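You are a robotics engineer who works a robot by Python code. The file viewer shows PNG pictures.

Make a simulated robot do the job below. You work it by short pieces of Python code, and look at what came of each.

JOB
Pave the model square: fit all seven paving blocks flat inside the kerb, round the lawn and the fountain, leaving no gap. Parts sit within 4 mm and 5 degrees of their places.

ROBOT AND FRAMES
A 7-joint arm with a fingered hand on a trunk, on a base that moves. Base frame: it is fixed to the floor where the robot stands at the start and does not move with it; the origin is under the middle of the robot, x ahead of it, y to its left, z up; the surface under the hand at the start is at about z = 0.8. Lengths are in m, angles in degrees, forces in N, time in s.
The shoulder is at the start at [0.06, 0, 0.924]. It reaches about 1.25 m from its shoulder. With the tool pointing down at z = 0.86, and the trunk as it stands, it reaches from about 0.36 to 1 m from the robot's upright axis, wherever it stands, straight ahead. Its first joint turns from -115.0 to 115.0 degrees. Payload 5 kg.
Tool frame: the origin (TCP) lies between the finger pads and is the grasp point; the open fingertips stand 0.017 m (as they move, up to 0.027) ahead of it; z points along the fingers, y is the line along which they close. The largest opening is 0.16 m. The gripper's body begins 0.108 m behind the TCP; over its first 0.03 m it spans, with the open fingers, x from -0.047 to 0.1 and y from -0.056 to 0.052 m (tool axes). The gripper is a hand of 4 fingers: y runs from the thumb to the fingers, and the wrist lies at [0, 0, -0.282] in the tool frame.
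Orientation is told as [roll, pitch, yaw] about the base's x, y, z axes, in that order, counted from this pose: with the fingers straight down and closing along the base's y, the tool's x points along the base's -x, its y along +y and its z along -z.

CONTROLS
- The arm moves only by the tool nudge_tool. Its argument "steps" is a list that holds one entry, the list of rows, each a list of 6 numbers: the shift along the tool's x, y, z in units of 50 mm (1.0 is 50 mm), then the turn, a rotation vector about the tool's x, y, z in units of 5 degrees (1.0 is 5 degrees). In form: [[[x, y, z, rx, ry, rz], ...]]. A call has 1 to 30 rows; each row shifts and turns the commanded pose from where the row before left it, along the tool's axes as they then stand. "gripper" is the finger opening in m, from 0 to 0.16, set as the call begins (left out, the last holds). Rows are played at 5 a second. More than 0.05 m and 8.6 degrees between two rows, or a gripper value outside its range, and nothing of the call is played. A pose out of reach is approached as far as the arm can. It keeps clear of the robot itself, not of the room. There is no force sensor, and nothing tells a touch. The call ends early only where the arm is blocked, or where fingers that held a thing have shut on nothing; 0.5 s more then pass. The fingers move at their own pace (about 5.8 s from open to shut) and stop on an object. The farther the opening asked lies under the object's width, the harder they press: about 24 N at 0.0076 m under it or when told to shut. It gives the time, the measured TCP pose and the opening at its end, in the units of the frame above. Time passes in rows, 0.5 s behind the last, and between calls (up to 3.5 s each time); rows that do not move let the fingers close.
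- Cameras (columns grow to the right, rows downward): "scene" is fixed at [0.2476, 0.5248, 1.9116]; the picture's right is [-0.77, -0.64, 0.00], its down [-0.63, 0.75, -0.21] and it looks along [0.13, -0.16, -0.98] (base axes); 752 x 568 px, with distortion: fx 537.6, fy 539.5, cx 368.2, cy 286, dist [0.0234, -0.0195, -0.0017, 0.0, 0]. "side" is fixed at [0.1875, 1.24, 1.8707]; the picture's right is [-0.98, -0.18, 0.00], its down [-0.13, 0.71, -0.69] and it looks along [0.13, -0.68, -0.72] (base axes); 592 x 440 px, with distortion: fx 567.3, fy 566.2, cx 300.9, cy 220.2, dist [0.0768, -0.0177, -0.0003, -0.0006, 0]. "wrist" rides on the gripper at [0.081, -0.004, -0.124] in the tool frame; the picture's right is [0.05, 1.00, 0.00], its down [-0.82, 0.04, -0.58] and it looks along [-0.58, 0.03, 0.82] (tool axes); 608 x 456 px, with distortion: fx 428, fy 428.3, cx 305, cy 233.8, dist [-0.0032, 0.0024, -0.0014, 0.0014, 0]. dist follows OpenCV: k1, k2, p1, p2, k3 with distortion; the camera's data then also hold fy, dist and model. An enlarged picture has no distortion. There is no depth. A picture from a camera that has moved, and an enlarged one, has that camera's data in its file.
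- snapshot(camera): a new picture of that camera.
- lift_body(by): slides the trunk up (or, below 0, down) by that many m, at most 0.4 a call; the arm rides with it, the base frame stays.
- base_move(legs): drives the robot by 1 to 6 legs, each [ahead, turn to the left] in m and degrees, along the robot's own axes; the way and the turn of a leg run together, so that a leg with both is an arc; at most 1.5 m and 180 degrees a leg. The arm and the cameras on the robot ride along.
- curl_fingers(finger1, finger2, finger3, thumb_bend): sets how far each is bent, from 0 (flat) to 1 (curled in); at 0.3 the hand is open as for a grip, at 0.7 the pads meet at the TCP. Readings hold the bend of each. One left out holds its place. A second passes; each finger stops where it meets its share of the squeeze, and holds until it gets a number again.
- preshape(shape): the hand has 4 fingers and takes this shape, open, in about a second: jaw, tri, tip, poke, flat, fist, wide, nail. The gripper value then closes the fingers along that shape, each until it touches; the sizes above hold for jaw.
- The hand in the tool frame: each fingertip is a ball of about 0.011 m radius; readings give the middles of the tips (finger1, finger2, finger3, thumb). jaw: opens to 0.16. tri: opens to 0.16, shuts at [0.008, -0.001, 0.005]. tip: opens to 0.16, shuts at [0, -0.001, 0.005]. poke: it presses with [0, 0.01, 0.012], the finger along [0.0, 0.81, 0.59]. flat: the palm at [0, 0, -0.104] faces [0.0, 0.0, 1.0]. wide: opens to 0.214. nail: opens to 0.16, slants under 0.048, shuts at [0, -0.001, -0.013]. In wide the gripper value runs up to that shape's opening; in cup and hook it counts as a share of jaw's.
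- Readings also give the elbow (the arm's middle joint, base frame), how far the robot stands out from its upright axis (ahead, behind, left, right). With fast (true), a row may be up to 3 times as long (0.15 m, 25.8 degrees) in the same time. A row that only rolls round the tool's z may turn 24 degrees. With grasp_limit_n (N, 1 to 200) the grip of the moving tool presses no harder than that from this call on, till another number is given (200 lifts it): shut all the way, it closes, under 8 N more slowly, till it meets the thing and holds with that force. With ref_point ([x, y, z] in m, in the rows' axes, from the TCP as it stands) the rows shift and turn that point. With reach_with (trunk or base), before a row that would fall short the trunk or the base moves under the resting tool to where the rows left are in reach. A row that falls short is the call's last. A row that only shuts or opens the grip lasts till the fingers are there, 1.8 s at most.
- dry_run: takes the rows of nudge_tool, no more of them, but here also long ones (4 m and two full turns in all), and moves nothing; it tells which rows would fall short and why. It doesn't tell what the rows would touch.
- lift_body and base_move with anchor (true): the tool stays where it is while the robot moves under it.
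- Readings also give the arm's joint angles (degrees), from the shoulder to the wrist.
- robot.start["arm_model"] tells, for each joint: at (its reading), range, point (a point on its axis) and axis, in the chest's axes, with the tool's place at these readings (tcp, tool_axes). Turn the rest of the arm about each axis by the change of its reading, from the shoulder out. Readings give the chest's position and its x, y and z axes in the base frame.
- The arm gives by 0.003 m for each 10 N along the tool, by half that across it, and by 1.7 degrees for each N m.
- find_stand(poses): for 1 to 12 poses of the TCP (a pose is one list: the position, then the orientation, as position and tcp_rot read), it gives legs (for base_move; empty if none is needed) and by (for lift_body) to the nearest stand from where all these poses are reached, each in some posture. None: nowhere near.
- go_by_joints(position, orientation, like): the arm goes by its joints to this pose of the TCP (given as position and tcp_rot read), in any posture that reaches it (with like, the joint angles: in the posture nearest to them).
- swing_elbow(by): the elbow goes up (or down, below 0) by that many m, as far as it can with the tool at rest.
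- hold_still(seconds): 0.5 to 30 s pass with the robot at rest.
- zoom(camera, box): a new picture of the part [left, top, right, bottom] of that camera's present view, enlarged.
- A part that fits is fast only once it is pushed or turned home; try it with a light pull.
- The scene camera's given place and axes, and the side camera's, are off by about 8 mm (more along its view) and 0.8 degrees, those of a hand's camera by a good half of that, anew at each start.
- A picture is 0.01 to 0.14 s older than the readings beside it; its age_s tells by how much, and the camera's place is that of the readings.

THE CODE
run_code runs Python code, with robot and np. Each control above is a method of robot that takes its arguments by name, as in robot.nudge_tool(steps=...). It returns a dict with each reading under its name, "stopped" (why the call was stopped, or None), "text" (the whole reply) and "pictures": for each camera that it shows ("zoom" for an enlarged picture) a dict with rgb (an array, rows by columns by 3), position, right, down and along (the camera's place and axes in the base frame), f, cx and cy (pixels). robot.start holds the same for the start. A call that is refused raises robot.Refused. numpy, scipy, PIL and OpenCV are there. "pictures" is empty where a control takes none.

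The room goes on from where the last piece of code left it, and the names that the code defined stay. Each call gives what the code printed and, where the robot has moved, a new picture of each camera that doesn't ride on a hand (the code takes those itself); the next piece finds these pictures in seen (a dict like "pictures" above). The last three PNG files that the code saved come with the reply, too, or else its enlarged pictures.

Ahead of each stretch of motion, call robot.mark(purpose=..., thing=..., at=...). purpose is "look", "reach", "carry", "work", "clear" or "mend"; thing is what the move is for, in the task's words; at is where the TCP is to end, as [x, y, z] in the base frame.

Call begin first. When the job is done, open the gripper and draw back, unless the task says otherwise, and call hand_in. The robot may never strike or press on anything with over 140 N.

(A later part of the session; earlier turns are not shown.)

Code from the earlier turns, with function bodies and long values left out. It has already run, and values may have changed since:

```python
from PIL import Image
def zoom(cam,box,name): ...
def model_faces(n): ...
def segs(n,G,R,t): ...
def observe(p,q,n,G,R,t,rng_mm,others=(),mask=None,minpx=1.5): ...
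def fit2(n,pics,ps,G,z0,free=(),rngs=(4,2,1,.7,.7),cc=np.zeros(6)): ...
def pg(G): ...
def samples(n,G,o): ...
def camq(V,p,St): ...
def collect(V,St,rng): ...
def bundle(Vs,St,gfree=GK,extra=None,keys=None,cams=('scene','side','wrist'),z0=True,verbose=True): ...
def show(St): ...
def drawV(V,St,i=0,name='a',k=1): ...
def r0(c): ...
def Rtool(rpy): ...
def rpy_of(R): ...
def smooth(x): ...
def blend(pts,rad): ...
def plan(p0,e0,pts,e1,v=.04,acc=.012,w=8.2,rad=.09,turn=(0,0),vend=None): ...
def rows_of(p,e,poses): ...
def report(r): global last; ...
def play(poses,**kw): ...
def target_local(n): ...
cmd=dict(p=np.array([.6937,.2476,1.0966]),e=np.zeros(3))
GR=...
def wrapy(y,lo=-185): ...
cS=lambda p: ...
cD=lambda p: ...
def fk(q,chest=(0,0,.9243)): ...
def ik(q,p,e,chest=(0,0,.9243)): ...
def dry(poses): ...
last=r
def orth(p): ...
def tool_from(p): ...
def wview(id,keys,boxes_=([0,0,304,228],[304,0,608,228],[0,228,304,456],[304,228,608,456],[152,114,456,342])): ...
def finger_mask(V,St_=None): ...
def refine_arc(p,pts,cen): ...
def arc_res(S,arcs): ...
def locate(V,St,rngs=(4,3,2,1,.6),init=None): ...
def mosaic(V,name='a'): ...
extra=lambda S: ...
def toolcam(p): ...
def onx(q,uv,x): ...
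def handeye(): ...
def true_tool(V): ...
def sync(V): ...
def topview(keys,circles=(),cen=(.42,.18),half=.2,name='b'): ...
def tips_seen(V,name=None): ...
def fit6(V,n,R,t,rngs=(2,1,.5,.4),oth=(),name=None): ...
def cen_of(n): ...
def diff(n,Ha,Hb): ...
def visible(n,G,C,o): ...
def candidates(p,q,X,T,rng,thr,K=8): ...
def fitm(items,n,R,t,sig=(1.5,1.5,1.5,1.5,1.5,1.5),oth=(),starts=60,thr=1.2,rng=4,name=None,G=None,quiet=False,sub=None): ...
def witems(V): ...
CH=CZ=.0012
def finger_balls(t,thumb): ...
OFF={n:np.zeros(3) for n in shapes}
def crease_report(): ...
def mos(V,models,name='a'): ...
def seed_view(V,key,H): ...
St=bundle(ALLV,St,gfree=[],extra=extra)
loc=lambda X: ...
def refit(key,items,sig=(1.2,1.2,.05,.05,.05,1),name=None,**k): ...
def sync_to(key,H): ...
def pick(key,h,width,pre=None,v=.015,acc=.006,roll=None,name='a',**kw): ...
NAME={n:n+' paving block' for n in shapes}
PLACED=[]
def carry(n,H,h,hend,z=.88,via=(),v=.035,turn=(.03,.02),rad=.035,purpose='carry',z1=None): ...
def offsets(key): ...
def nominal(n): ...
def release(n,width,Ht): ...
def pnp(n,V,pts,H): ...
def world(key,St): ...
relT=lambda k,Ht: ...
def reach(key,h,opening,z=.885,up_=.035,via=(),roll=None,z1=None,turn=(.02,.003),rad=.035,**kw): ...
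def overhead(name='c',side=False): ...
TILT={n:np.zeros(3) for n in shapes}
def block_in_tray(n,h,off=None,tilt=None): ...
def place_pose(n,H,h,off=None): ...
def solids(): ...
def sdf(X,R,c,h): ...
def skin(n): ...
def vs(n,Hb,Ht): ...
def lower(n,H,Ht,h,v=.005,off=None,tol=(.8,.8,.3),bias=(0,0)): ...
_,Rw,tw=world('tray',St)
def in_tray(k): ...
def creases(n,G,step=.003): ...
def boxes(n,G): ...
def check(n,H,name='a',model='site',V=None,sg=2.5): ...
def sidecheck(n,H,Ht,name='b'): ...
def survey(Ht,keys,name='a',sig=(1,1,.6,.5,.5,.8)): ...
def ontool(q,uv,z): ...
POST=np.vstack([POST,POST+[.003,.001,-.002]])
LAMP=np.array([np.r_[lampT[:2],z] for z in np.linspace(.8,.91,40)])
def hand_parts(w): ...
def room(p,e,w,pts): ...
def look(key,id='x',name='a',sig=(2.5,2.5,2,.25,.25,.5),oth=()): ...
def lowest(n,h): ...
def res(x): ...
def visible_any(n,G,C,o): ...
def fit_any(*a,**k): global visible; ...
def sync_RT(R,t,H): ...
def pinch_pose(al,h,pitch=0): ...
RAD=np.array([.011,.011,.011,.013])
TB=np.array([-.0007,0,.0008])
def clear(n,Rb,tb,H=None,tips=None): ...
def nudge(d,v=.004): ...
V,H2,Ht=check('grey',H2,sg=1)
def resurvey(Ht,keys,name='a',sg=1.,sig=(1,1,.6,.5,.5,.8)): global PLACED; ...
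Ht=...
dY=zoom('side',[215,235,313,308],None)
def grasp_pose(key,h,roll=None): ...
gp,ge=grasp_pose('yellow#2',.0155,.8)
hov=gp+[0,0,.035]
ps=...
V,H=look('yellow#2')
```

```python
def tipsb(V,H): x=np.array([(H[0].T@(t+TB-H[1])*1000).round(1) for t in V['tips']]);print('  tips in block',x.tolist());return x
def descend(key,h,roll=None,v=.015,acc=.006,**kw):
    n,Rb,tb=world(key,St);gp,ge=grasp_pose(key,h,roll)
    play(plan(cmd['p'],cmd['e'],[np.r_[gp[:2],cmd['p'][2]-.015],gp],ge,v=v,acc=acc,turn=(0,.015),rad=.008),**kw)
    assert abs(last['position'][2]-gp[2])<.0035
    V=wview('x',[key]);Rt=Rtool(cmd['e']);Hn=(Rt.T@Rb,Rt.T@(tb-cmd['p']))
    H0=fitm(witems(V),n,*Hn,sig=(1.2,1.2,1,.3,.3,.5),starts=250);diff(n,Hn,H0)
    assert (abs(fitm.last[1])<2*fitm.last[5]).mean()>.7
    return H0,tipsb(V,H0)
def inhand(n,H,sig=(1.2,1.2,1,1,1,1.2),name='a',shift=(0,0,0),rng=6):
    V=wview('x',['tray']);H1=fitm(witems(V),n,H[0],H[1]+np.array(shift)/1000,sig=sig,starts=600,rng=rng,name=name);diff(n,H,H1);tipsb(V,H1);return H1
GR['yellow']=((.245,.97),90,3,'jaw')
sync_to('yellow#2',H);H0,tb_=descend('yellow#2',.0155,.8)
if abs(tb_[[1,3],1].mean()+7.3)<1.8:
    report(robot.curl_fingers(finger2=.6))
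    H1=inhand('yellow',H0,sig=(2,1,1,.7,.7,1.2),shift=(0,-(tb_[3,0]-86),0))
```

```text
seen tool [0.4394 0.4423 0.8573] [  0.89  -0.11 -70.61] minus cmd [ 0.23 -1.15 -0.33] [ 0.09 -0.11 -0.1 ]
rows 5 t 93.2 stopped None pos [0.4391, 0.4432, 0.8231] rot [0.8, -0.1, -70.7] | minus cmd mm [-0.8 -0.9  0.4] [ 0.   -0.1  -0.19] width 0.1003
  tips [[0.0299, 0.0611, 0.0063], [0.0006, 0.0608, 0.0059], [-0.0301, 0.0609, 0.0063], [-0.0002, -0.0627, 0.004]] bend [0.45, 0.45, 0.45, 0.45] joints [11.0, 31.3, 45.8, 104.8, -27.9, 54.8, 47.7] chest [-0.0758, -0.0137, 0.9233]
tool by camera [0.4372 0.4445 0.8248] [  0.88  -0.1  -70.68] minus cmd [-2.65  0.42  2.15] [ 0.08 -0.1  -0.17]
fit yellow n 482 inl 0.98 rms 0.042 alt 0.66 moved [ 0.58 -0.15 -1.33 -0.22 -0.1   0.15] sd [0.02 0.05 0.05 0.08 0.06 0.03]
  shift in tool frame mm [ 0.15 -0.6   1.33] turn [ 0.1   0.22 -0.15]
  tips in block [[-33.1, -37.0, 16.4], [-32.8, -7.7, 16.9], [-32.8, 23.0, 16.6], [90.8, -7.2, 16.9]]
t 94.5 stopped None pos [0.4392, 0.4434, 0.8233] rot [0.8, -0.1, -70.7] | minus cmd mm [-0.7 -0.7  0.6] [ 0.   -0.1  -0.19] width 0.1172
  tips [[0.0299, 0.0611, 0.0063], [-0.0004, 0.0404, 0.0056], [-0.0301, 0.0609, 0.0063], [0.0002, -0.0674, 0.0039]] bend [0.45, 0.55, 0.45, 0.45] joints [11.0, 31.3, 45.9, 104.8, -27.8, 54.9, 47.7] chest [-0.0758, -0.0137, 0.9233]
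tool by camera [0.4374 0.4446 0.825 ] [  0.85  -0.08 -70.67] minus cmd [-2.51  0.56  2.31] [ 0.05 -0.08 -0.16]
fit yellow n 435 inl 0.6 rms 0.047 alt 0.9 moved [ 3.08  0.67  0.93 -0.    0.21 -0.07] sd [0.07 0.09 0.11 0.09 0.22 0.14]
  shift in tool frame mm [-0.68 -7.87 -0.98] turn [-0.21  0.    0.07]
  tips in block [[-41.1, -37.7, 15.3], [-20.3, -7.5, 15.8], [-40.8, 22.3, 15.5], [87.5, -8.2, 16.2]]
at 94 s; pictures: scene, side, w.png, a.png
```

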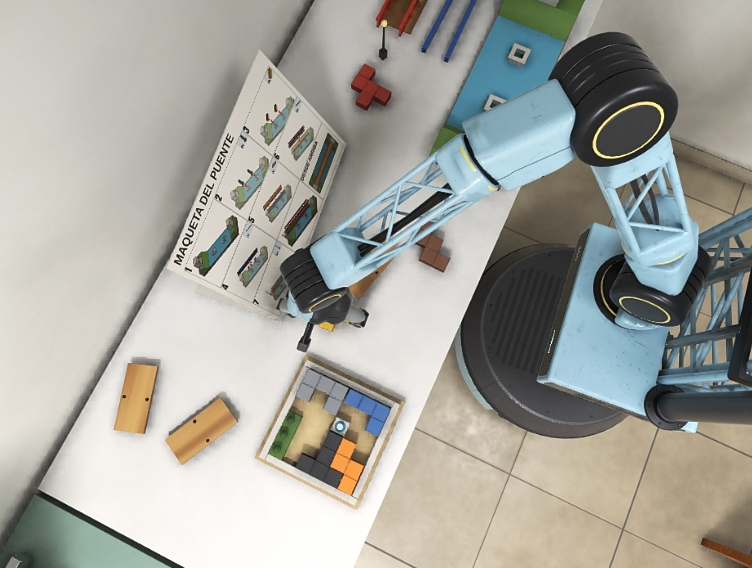

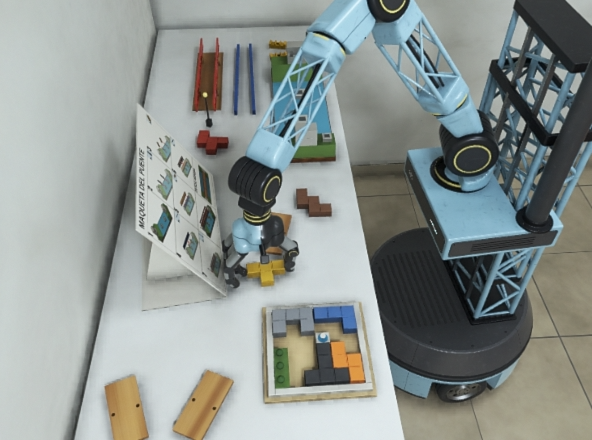

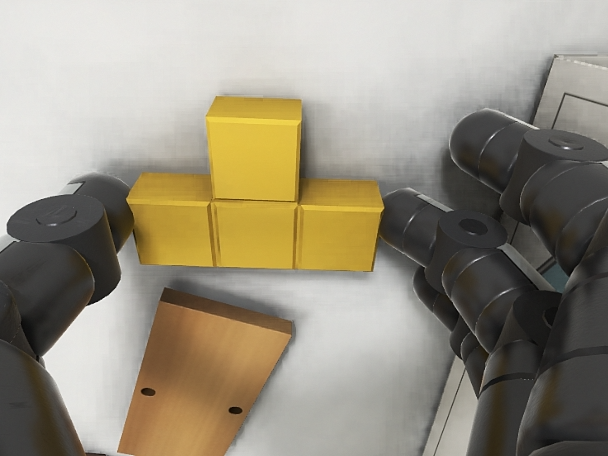

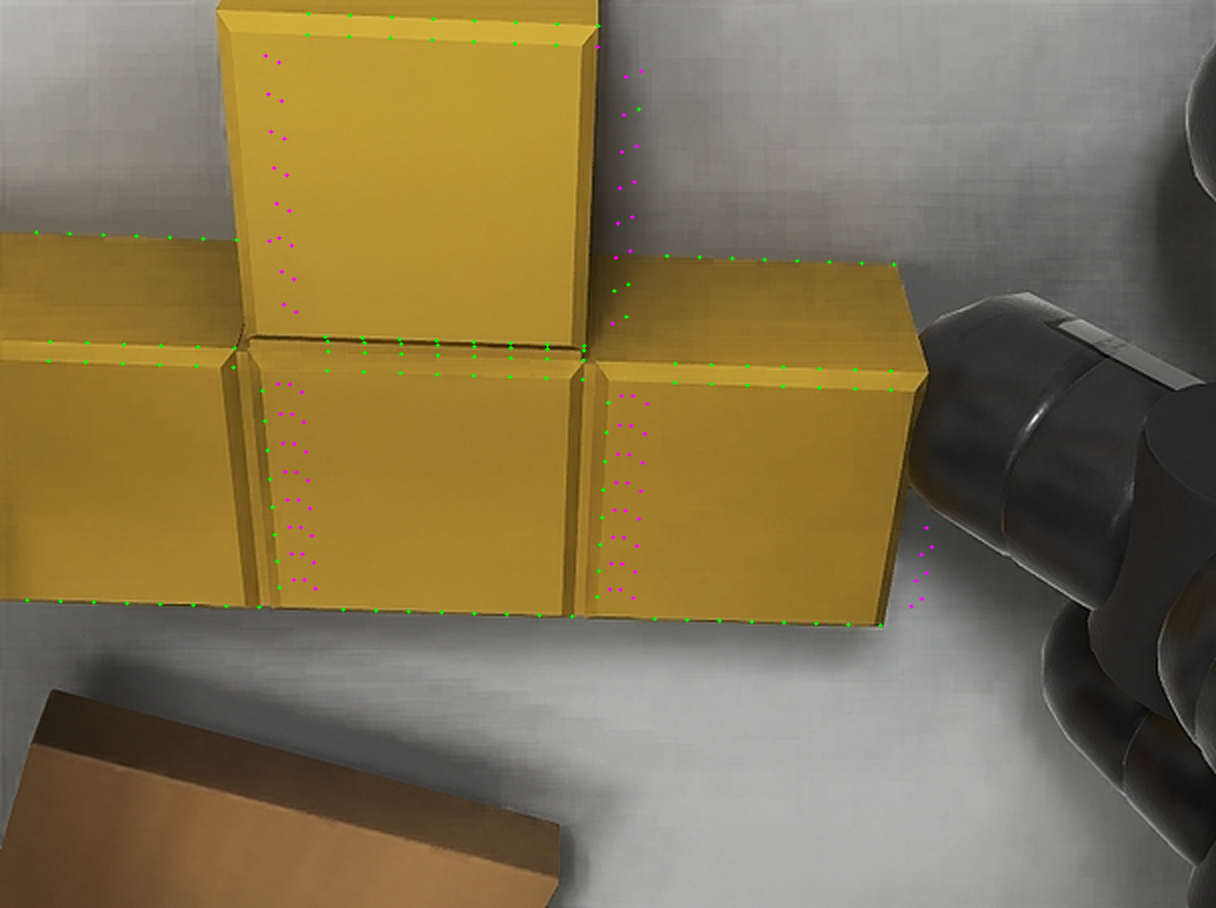

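```python
H1=inhand('yellow',H0,sig=(1.5,1,1,.7,.7,1.2),shift=(0,-11,0))
sync_to('yellow#2',H0)
TILT['yellow']=np.array([-2.,0,0]);OFF['yellow']=np.array([-.3,-.2,0]);tips=np.array(last['fingertips'])
for h in(.03,.015,.004): clear('yellow',*block_in_tray('yellow',h),H1,tips)
lowest('yellow',.004)
pp,pe=place_pose('yellow',H1,.004);print(pp,pe)
assert (abs(fitm.last[1])<2*fitm.last[5]).mean()>.8
robot.mark(purpose='carry',thing=NAME['yellow'],at=pp.tolist())
play(plan(cmd['p'],cmd['e'],[cmd['p']+[0,0,.009],cmd['p']+[-.022,.002,.014]],cmd['e'],v=.008,acc=.003,rad=.006))
H2=inhand('yellow',H1,sig=(1,1,1,3,.7,.7))
```

```text
tool by camera [0.4374 0.4446 0.825 ] [  0.85  -0.08 -70.67] minus cmd [-2.51  0.56  2.31] [ 0.05 -0.08 -0.16]
fit yellow n 444 inl 0.98 rms 0.039 alt 0.68 moved [ 0.19  0.59  1.16 -0.03  0.46  0.09] sd [0.03 0.06 0.07 0.08 0.08 0.04]
  shift in tool frame mm [ -0.59 -11.17  -1.16] turn [-0.46  0.03 -0.08]
  tips in block [[-44.5, -37.4, 14.8], [-23.7, -7.2, 15.5], [-44.1, 22.6, 15.0], [84.1, -8.3, 16.3]]
seen tool [0.4404 0.4442 0.824 ] [  0.9   -0.22 -70.66] minus cmd [0.54 0.11 1.33] [ 0.1  -0.22 -0.15]
  block gaps {} tip gaps {}
  block gaps {'lawn': 4.06, 'black': 0.33} tip gaps {'black': 5.5}
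  block gaps {'kerb down': 0.93, 'lawn': 0.7, 'black': 0.33} tip gaps {'kerb down': 0.7, 'black': 0.9}
lowest block 2.5 tips [12.4 12.3 12.6  7.4]
[0.2971 0.6841 0.8366] [ 2.4344 -0.2405 14.5484]
rows 7 t 96.2 stopped None pos [0.4172, 0.4445, 0.8357] rot [0.9, -0.1, -70.7] | minus cmd mm [-1.2 -1.7 -2.3] [ 0.    0.12 -0.04] width 0.1176
  tips [[0.0299, 0.0611, 0.0063], [-0.0004, 0.0391, 0.0059], [-0.0301, 0.0609, 0.0063], [0.0002, -0.0674, 0.0039]] bend [0.45, 0.56, 0.45, 0.45] joints [11.6, 29.2, 47.9, 106.5, -27.0, 55.2, 49.0] chest [-0.0758, -0.0137, 0.923]
tool by camera [0.4159 0.4452 0.8375] [  0.99  -0.14 -70.64] minus cmd [-2.48 -0.97 -0.52] [0.09 0.07 0.02]
fit yellow n 446 inl 0.98 rms 0.038 alt 0.68 moved [ 0.38 -0.14 -0.1  -0.46  0.2  -0.02] sd [0.03 0.06 0.07 0.08 0.08 0.04]
  shift in tool frame mm [ 0.13 -0.38  0.1 ] turn [-0.2   0.46  0.02]
  tips in block [[-44.9, -37.4, 14.4], [-22.8, -7.2, 15.1], [-44.5, 22.5, 15.1], [83.7, -8.3, 16.6]]
at 96 s; pictures: scene, side, w.png, a.png
```

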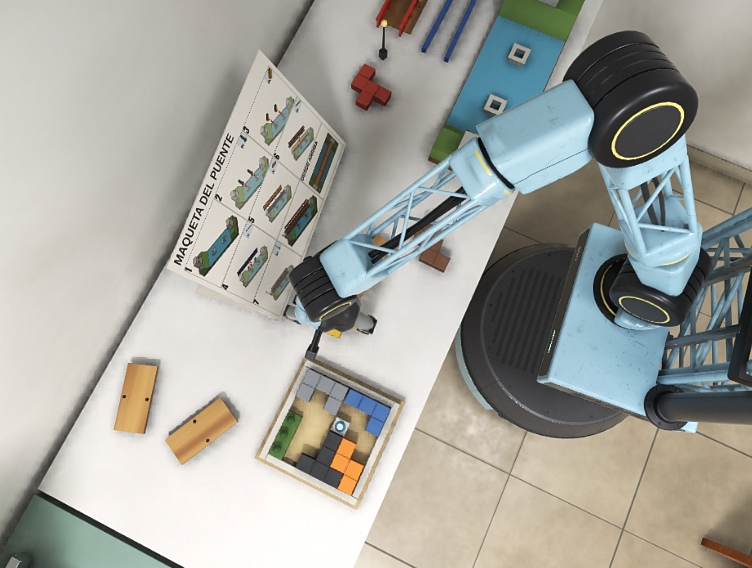

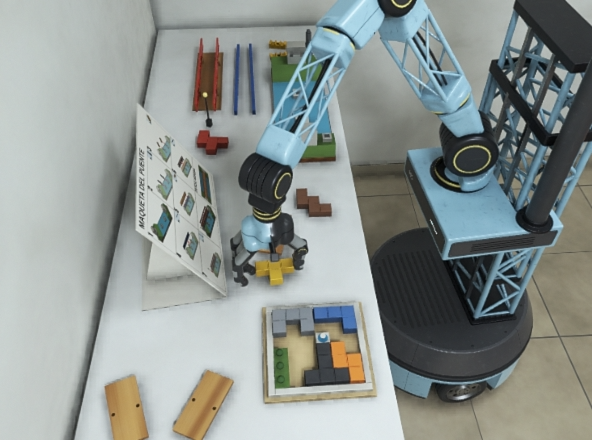

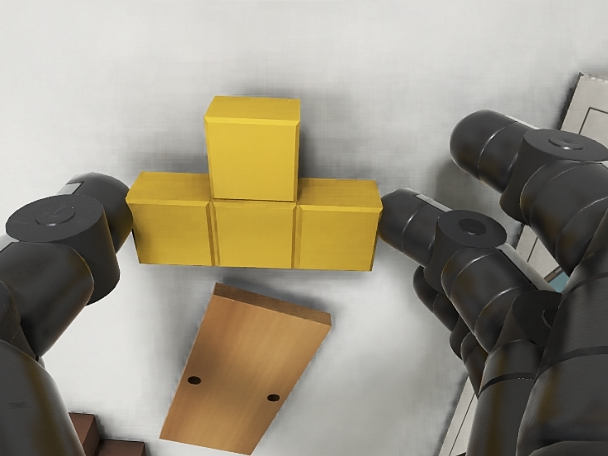

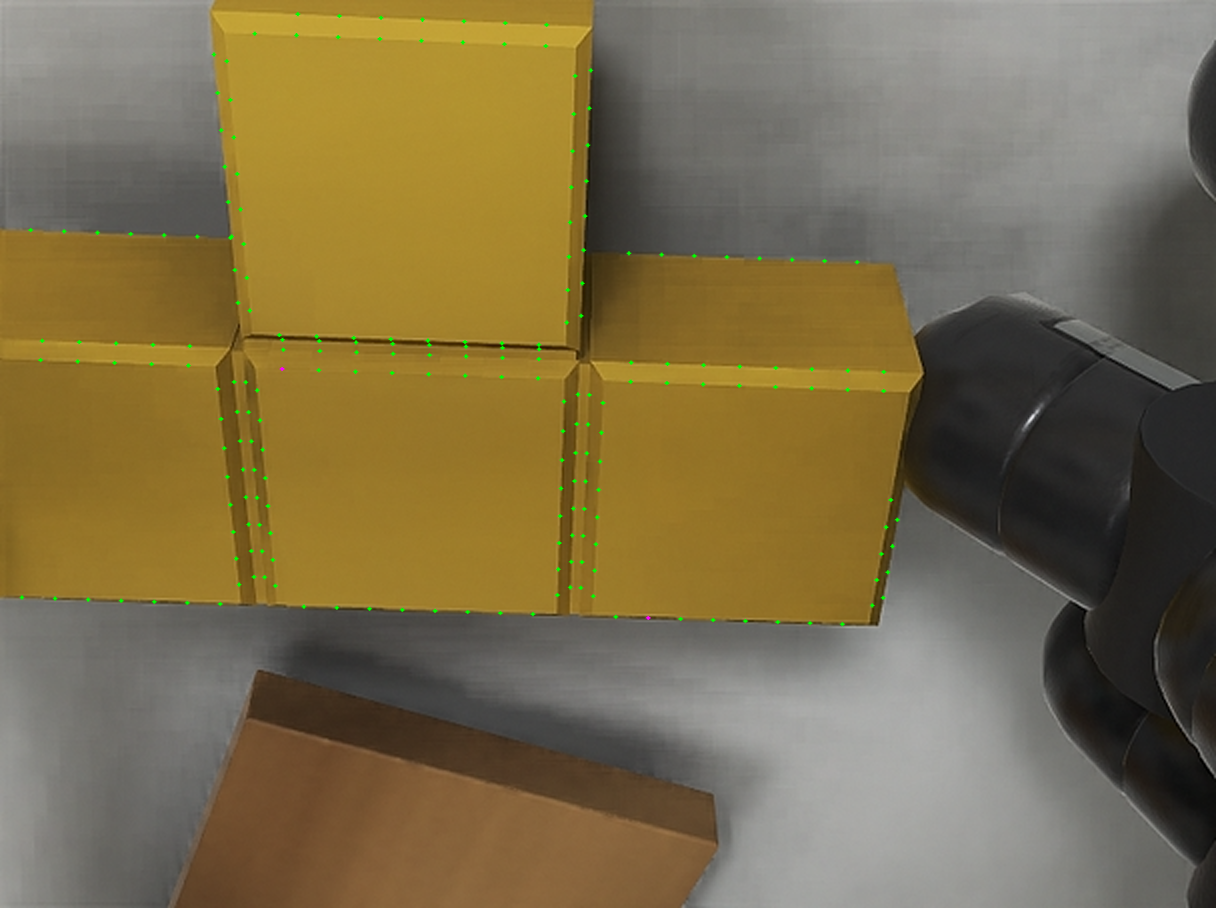

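```python
carry('yellow',H2,.030,.004,z=.885,rad=.025,v=.03,turn=(.025,.02))
V,H2,Ht=check('yellow',H2);sidecheck('yellow',H2,Ht)
```

```text
rows 16 t 99.8 stopped None pos [0.2936, 0.684, 0.862] rot [2.5, -0.6, 14.5] | minus cmd mm [-3.4 -0.5 -0.6] [ 0.27  0.1  -0.05] width 0.1176
  tips [[0.0299, 0.0611, 0.0063], [-0.0004, 0.0391, 0.0059], [-0.0301, 0.0609, 0.0063], [0.0002, -0.0674, 0.0039]] bend [0.45, 0.56, 0.45, 0.45] joints [-7.4, 48.1, 63.0, 84.9, -43.9, 71.2, -9.4] chest [-0.0758, -0.0136, 0.9232]
tool by camera [0.2937 0.6848 0.8633] [ 2.5  -0.71 14.54] minus cmd [-3.28  0.31  0.68] [ 0.27 -0.01 -0.01]
fit yellow n 446 inl 0.95 rms 0.026 alt 0.68 moved [0.03 0.   0.05 0.05 0.05 0.  ] sd [0.03 0.06 0.07 0.08 0.07 0.04]
  shift in tool frame mm [-0.   -0.03 -0.05] turn [-0.05 -0.04 -0.  ]
fit site n 651 inl 0.88 rms 0.047 alt 0.76 moved [-2.44  1.25  0.5   0.02  0.02  0.02] sd [0.03 0.01 0.05 0.03 0.02 0.02]
yellow vs place: mm [ 2.15 -1.51 29.48] turn [-2.4  -0.13  0.  ]
  block gaps {} tip gaps {}
at 100 s; pictures: scene, side, w.png, a.png, b.png
```

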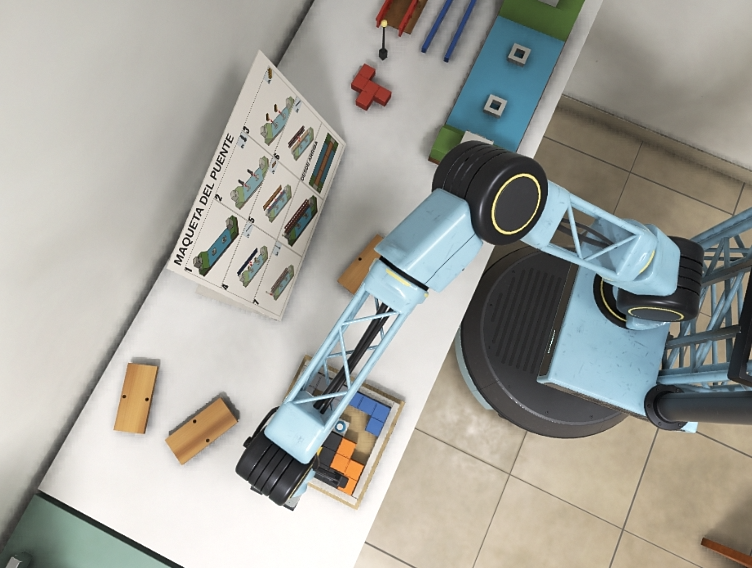

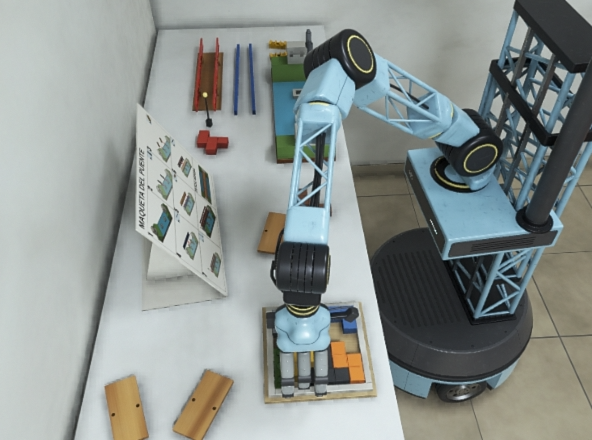

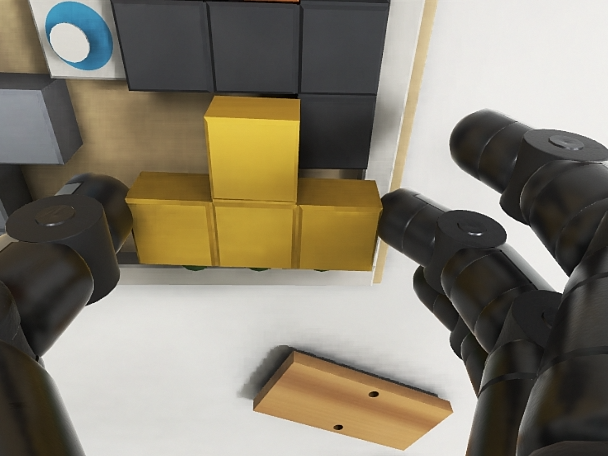

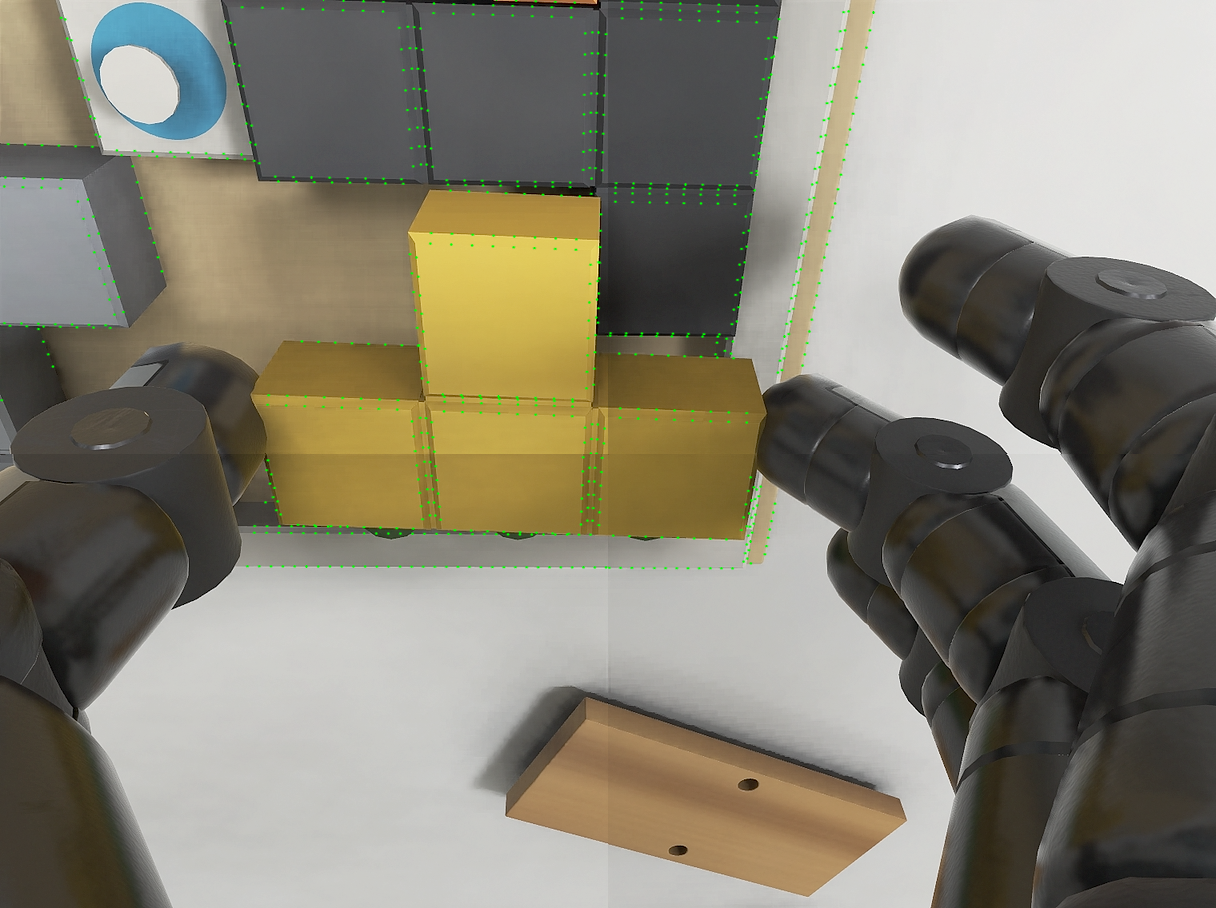

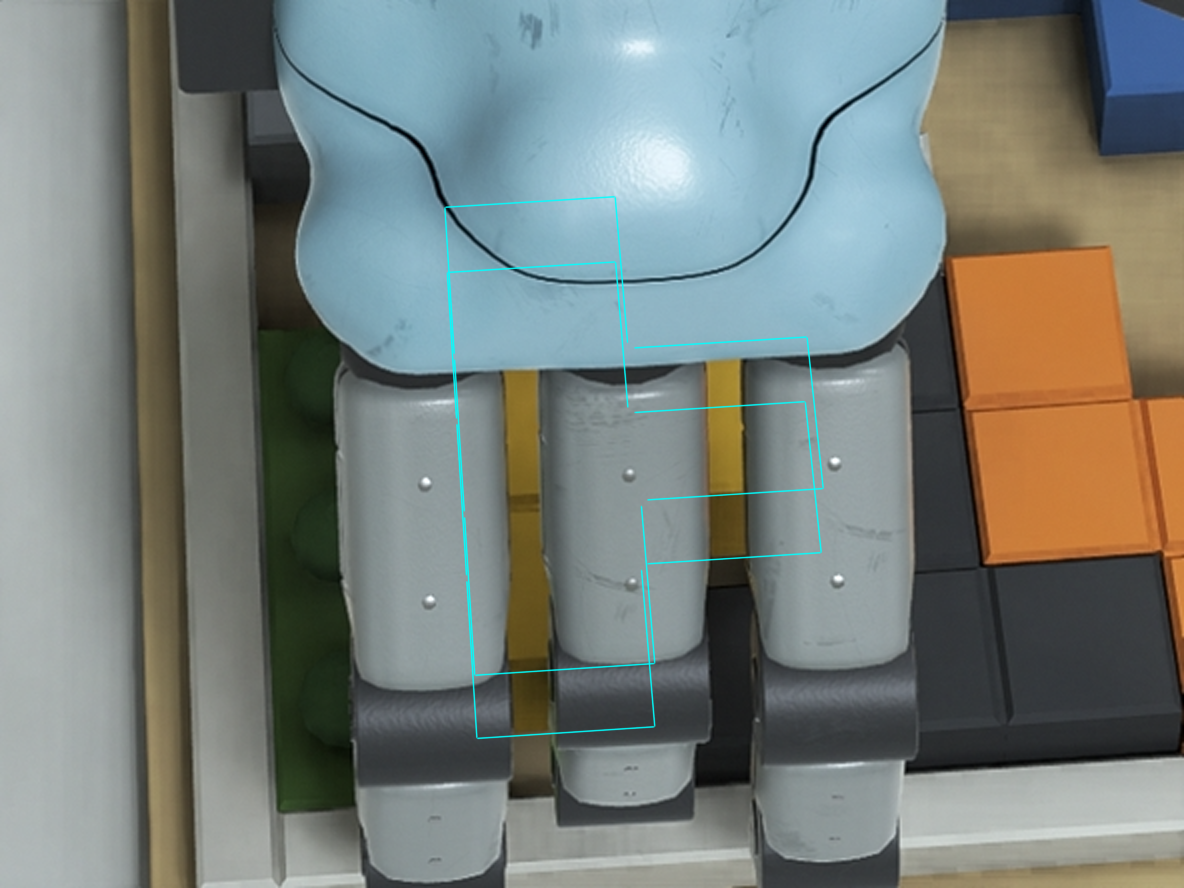

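```python
import inspect
lower('yellow',H2,Ht,.0045)
V,H2,Ht=check('yellow',H2,sg=1.3)
```

```text
seen tool [0.2944 0.6851 0.8621] [ 2.58 -0.52 14.55] minus cmd [-2.62  0.56 -0.49] [0.35 0.18 0.  ]
rows 7 t 101.6 stopped None pos [0.297, 0.6844, 0.838] rot [2.6, -0.6, 14.4] | minus cmd mm [-0.1 -0.   0.8] [ 0.02 -0.08 -0.15] width 0.1177
  tips [[0.0299, 0.0611, 0.0063], [-0.0004, 0.0391, 0.0059], [-0.0301, 0.0609, 0.0063], [0.0002, -0.0674, 0.0039]] bend [0.45, 0.56, 0.45, 0.45] joints [-7.5, 49.1, 61.7, 86.2, -44.8, 69.0, -9.1] chest [-0.0758, -0.0136, 0.9232]
tool by camera [0.2976 0.6844 0.8392] [ 2.64 -0.66 14.46] minus cmd [ 0.49 -0.05  2.  ] [ 0.06 -0.14 -0.09]
fit yellow n 448 inl 0.93 rms 0.027 alt 0.65 moved [ 0.04 -0.18  0.01 -0.53  0.01  0.  ] sd [0.03 0.07 0.07 0.09 0.07 0.04]
  shift in tool frame mm [ 0.18 -0.04 -0.01] turn [-0.01  0.53 -0.  ]
fit site n 695 inl 0.94 rms 0.047 alt 0.63 moved [ 0.76 -1.05 -0.64 -0.04 -0.05 -0.  ] sd [0.03 0.01 0.04 0.02 0.02 0.01]
yellow vs place: mm [-0.84  0.83  5.12] turn [-2.48 -0.63 -0.03]
  block gaps {'kerb down': 1.97, 'lawn': 0.11, 'black': 0.88} tip gaps {'kerb down': 1.7, 'black': 0.3}
at 102 s; pictures: scene, side, w.png, a.png
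```

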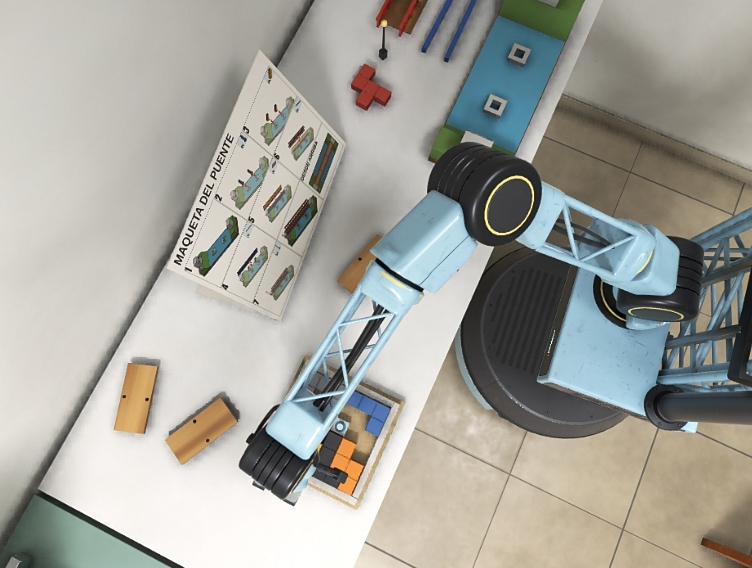

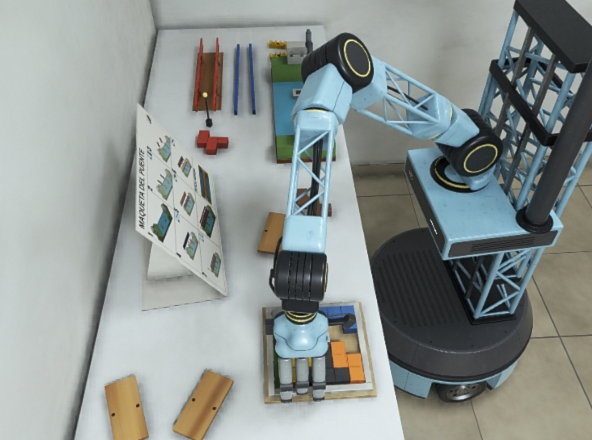

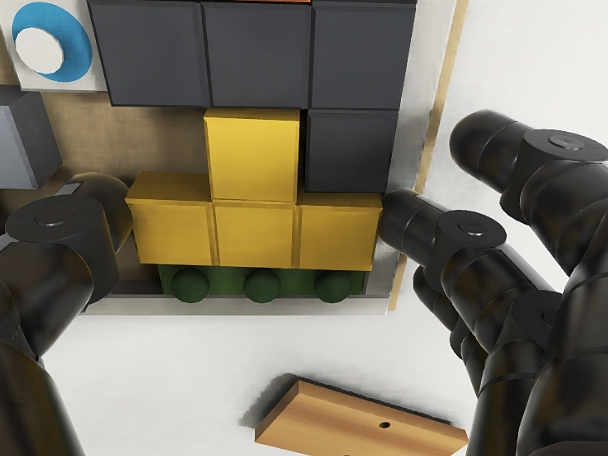

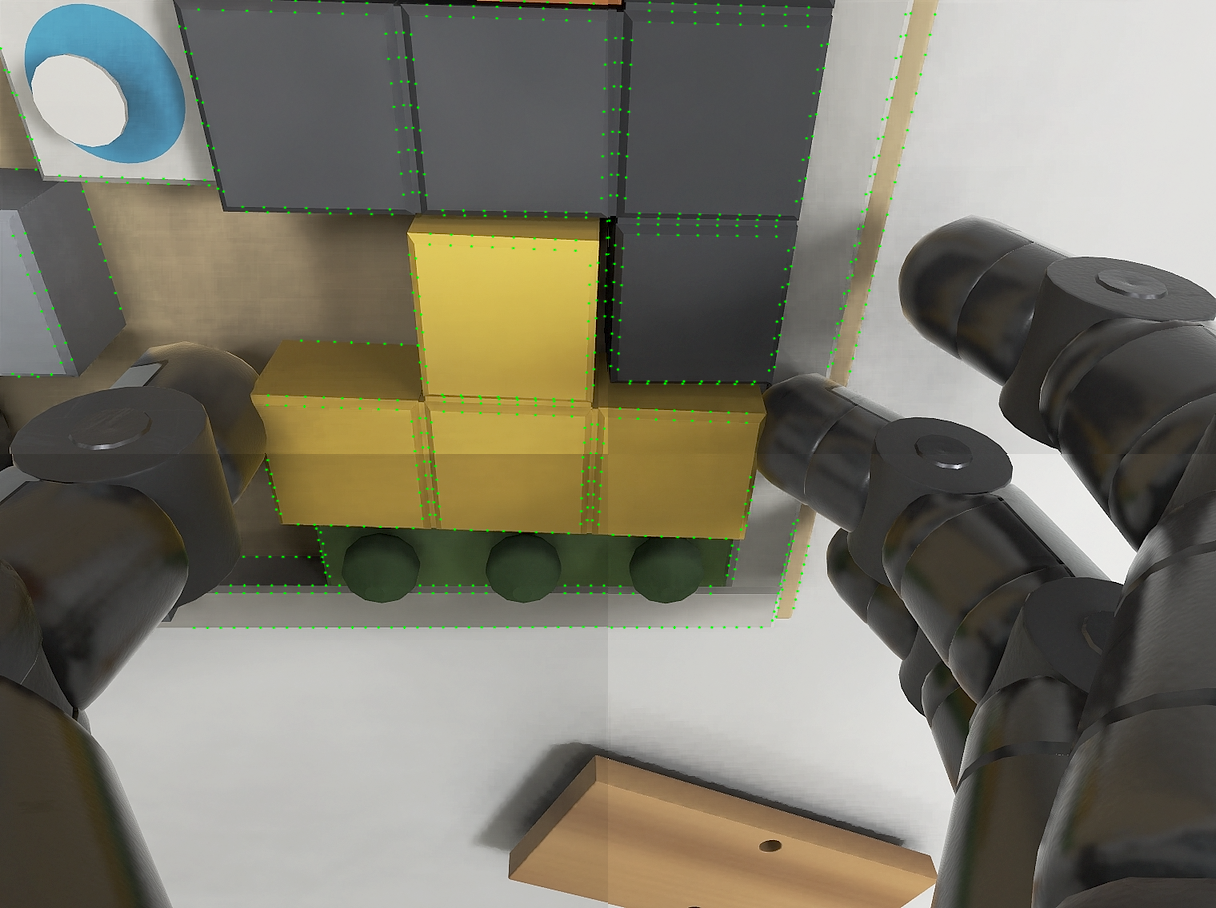

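```python
robot.mark(purpose='clear',thing=NAME['yellow'],at=cmd['p'].tolist())
last=robot.curl_fingers(finger2=.45);report(last)
St['pose']['yellow@']=nominal('yellow');PLACED.append('yellow@');Ht=resurvey(Ht,['yellow@'])
```

```text
t 102.4 stopped None pos [0.2972, 0.6842, 0.8382] rot [2.6, -0.6, 14.4] | minus cmd mm [ 0.1 -0.2  1. ] [ 0.02 -0.08 -0.15] width 0.1178
  tips [[0.0299, 0.0611, 0.0063], [-0.0004, 0.0596, 0.0061], [-0.0301, 0.0609, 0.0063], [0.0002, -0.0674, 0.0039]] bend [0.45, 0.45, 0.45, 0.44] joints [-7.5, 49.1, 61.6, 86.2, -44.8, 69.0, -9.1] chest [-0.0758, -0.0136, 0.9232]
tool by camera [0.2977 0.6842 0.8395] [ 2.61 -0.66 14.45] minus cmd [ 0.63 -0.25  2.3 ] [ 0.03 -0.14 -0.1 ]
fit site n 788 inl 0.9 rms 0.046 alt 0.67 moved [ 0.13 -0.29 -0.02 -0.01 -0.02  0.  ] sd [0.03 0.01 0.04 0.02 0.02 0.01]
tool by camera [0.2977 0.6842 0.8395] [ 2.61 -0.66 14.45] minus cmd [ 0.63 -0.25  2.3 ] [ 0.03 -0.14 -0.1 ]
fit yellow n 408 inl 0.99 rms 0.031 alt 0.7 moved [-0.33  0.22  0.07 -0.18  0.03  0.65] sd [0.03 0.07 0.07 0.09 0.08 0.04]
yellow vs place: mm [-0.22 -0.34  0.07] turn [-0.03 -0.18  0.65]
at 102 s; pictures: scene, side, w.png, a.png
```

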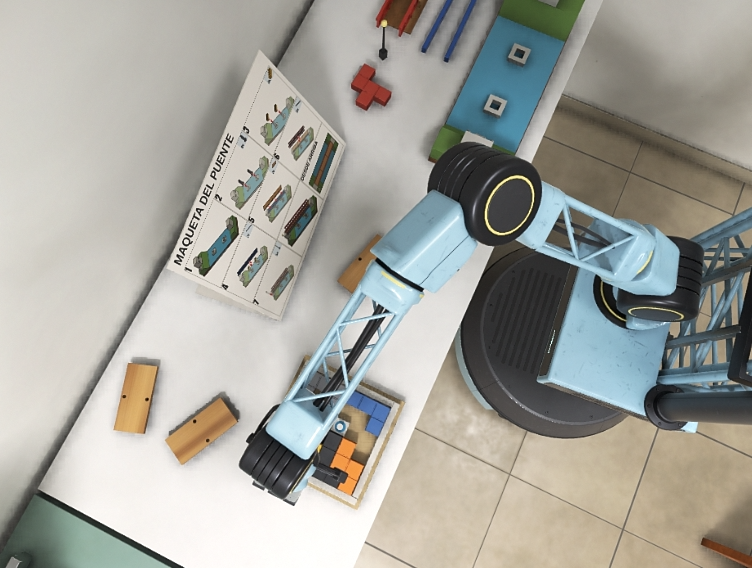

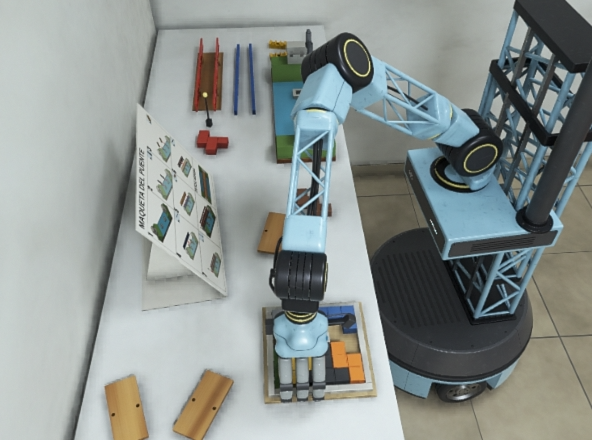

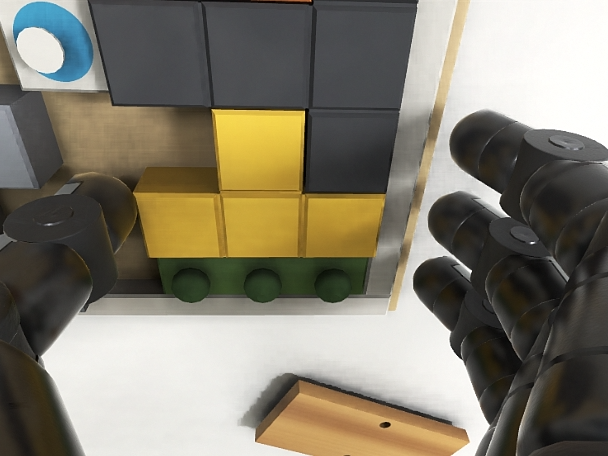

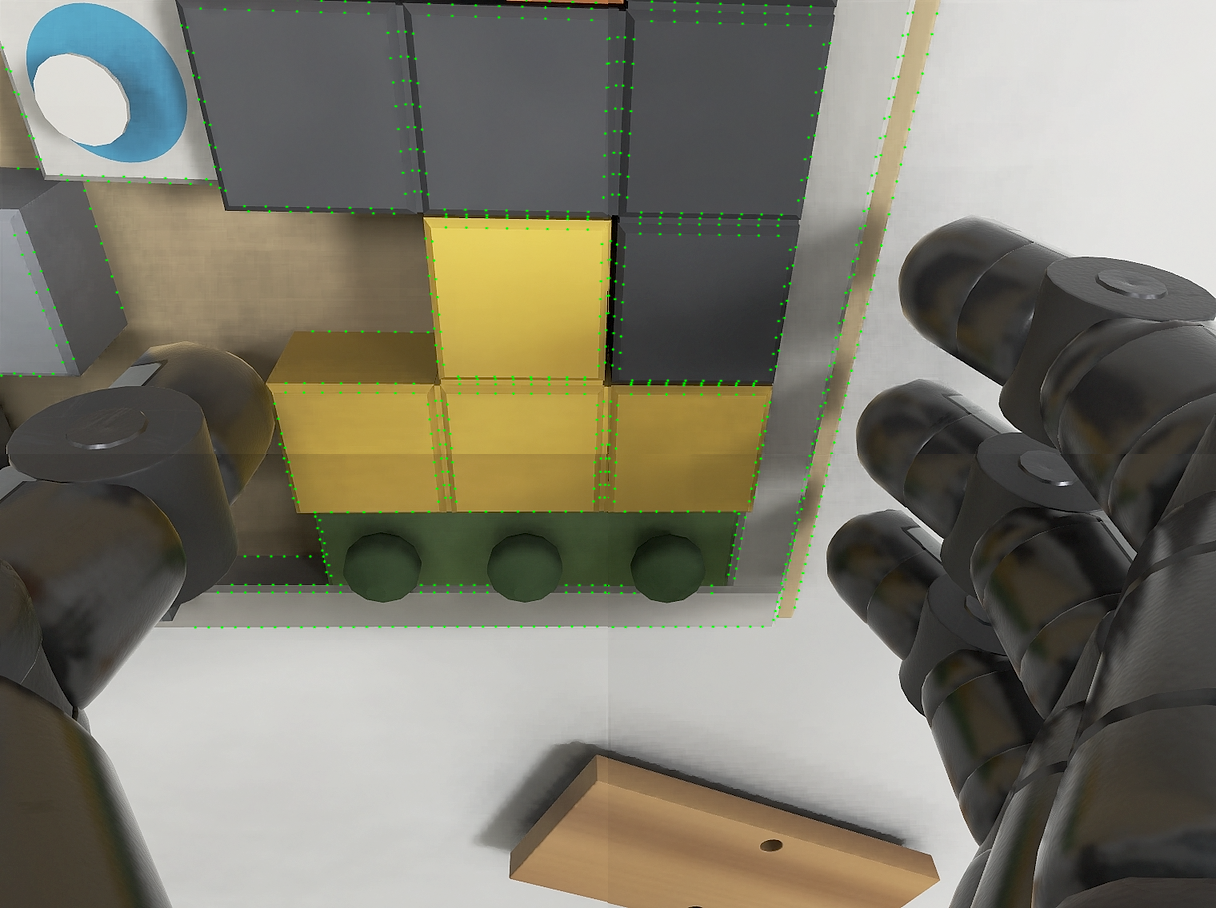

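```python
sync_to('tray',Ht)
print('end');tipsb(V,H2)
print('pick',np.array(tips).round(4)); print([(H1[0].T@(t-H1[1])*1000).round(1) for t in np.array(tips)])
print(St['G'],CZ,TB,RAD)
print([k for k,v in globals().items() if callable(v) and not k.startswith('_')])
from scipy.optimize import minimize
def best(n,h=0.0):
    S=solids();sk=skin(n)
    def f(o):
        Rb,tb=block_in_tray(n,h,o,[0,0,0]);X=sk@Rb.T+tb
        return -min(sdf(X,R,c,hh).min() for nm,R,c,hh in S if nm!='floor')*1000
    r=minimize(f,[-.4,-.3,.1],method='Nelder-Mead',options=dict(initial_simplex=np.array([[-.4,-.3,.1],[0,-.3,.1],[-.4,.1,.1],[-.4,-.3,.5]]),xatol=.01,fatol=.005));print(n,r.x,-r.fun);clear(n,*block_in_tray(n,h,r.x,[0,0,0]));return r.x
for n in('red','brown'): best(n,.001);print(target_local(n),cen_of(n))
for k in PLACED: print(k,offsets(k).round(2))
```

```text
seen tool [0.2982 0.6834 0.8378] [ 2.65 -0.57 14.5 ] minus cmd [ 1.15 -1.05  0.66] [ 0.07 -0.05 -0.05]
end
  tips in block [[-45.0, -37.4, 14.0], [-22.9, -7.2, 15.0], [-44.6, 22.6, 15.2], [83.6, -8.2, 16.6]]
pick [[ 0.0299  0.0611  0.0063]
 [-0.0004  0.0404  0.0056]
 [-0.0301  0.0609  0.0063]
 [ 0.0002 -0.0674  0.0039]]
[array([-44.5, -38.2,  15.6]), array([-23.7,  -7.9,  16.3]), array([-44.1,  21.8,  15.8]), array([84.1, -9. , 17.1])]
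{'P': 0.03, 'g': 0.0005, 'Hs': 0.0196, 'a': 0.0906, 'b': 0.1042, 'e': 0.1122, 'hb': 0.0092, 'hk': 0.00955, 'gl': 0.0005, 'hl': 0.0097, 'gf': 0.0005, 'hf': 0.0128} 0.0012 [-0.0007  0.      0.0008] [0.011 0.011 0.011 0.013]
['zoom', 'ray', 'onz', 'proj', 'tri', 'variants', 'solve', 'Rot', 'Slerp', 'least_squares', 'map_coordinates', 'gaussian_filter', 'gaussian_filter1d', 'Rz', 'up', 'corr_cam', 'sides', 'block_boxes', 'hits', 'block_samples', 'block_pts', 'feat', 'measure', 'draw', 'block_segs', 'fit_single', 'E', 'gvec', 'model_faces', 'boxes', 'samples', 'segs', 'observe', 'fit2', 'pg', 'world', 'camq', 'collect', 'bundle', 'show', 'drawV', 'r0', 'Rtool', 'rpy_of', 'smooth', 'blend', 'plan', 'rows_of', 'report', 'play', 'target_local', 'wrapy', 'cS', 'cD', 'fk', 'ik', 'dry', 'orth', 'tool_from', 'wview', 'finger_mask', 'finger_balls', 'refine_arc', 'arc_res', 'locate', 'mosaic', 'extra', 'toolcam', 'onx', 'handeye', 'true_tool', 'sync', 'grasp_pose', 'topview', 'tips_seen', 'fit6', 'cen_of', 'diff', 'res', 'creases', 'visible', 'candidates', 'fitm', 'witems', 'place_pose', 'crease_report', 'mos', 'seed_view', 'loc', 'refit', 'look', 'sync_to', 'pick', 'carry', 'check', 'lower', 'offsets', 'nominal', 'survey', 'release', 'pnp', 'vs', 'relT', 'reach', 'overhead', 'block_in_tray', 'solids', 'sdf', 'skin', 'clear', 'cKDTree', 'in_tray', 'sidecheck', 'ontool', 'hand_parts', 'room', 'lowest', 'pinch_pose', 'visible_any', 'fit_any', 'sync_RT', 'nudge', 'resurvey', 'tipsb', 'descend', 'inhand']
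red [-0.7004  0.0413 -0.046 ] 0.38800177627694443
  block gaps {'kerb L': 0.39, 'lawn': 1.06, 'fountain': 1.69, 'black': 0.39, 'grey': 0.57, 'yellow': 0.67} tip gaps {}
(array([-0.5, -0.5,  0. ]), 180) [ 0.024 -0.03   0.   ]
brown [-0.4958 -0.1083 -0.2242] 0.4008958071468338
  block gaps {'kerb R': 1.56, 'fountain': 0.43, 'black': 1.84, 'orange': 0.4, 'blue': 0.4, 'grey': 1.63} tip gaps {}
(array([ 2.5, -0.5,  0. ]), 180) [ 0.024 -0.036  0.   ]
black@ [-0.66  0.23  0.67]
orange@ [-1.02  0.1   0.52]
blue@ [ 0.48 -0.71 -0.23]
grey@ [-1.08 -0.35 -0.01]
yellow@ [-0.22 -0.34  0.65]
at 102 s; pictures: none, as the robot has not moved
```

```python
ps_=zoom('scene',[310,40,434,134],None);pd_=zoom('side',[162,106,260,179],None)
refit('red',[(ps_,cS(ps_),None),(pd_,cD(pd_),None)])
Image.fromarray(ps_['rgb']).save('c.png');Image.fromarray(pd_['rgb']).save('d.png')
GR['red']=((1.42,1.02),180,2,'jaw')
gp,ge=grasp_pose('red',.0158,1.0);print(gp,ge)
hov=gp+[0,0,.035]
pts=[cmd['p']+Rw@[0,.002,.012],np.r_[(cmd['p']+Rw@[0,.004,0])[:2],.895],[.585,.06,.895],np.r_[hov[:2],.888],hov]
ps=plan(cmd['p'],cmd['e'],pts,ge,rad=.05,turn=(.03,.003));print(len(ps));dry((ps+[(gp,ge)])[-30:])
for p,e in ps+[(gp,ge)]:
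    a=room(p,e,.08,POST);b=room(p,e,.08,LAMP);print(p.round(3),e.round(1),min(a.items(),key=lambda x:x[1]),min(b.items(),key=lambda x:x[1]))
s=robot.snapshot(camera='wrist');print(s['text'])
```

```text
fit red n 685 inl 0.73 rms 0.11 alt 0.65 moved [ 0.1  -0.08  0.03  0.01  0.02 -0.01] sd [0.03 0.04 0.05 0.04 0.04 0.05]
red [   0.7268   -0.0264 -170.609 ]
[0.6889 0.0109 0.823 ] [1.    0.    9.391]
25
every row is in reach
[0.299 0.682 0.845] [ 2.6 -0.6 14.5] ('thumb', 200) ('thumb', 795)
[0.299 0.681 0.864] [ 2.6 -0.6 14.5] ('thumb', 205) ('thumb', 794)
[0.304 0.669 0.889] [ 2.6 -0.6 14.5] ('thumb', 204) ('thumb', 781)
[0.32  0.634 0.895] [ 2.6 -0.6 14.4] ('thumb', 181) ('thumb', 744)
[0.337 0.598 0.895] [ 2.5 -0.5 14.2] ('thumb', 159) ('thumb', 705)
[0.353 0.563 0.895] [ 2.5 -0.5 13.9] ('thumb', 143) ('thumb', 666)
[0.37  0.527 0.895] [ 2.4 -0.5 13.6] ('thumb', 137) ('thumb', 627)
[0.386 0.491 0.895] [ 2.3 -0.4 13.3] ('f3', 114) ('thumb', 589)
[0.403 0.456 0.895] [ 2.2 -0.4 13. ] ('f3', 99) ('thumb', 550)
[0.419 0.42  0.895] [ 2.1 -0.4 12.7] ('f3', 95) ('thumb', 512)
[0.435 0.384 0.895] [ 2.  -0.3 12.5] ('f3', 93) ('thumb', 473)
[0.452 0.349 0.895] [ 1.9 -0.3 12.2] ('f3', 91) ('thumb', 435)
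[0.468 0.313 0.895] [ 1.8 -0.3 11.9] ('f3', 89) ('thumb', 397)
[0.485 0.277 0.895] [ 1.7 -0.2 11.6] ('f3', 87) ('thumb', 359)
[0.501 0.242 0.895] [ 1.6 -0.2 11.3] ('f3', 84) ('thumb', 322)
[0.518 0.206 0.895] [ 1.5 -0.2 11. ] ('f3', 82) ('thumb', 284)
[0.534 0.171 0.895] [ 1.4 -0.2 10.8] ('f3', 80) ('thumb', 248)
[0.55  0.135 0.895] [ 1.3 -0.1 10.5] ('f3', 78) ('thumb', 212)
[0.567 0.099 0.895] [ 1.3 -0.1 10.2] ('f3', 76) ('thumb', 177)
[0.59  0.067 0.894] [ 1.2 -0.1  9.9] ('f3', 68) ('thumb', 141)
[0.621 0.044 0.893] [ 1.1 -0.   9.6] ('f3', 54) ('thumb', 103)
[0.656 0.027 0.89 ] [ 1.  -0.   9.5] ('f3', 45) ('thumb', 66)
[0.682 0.014 0.882] [ 1.  -0.   9.4] ('f3', 51) ('thumb', 37)
[0.689 0.011 0.866] [ 1.  -0.   9.4] ('f3', 52) ('thumb', 25)
[0.689 0.011 0.858] [1.  0.  9.4] ('f3', 51) ('thumb', 24)
[0.689 0.011 0.823] [1.  0.  9.4] ('f2', 47) ('thumb', 24)
taken
at 102 s; pictures: scene, side, c.png, d.png
```

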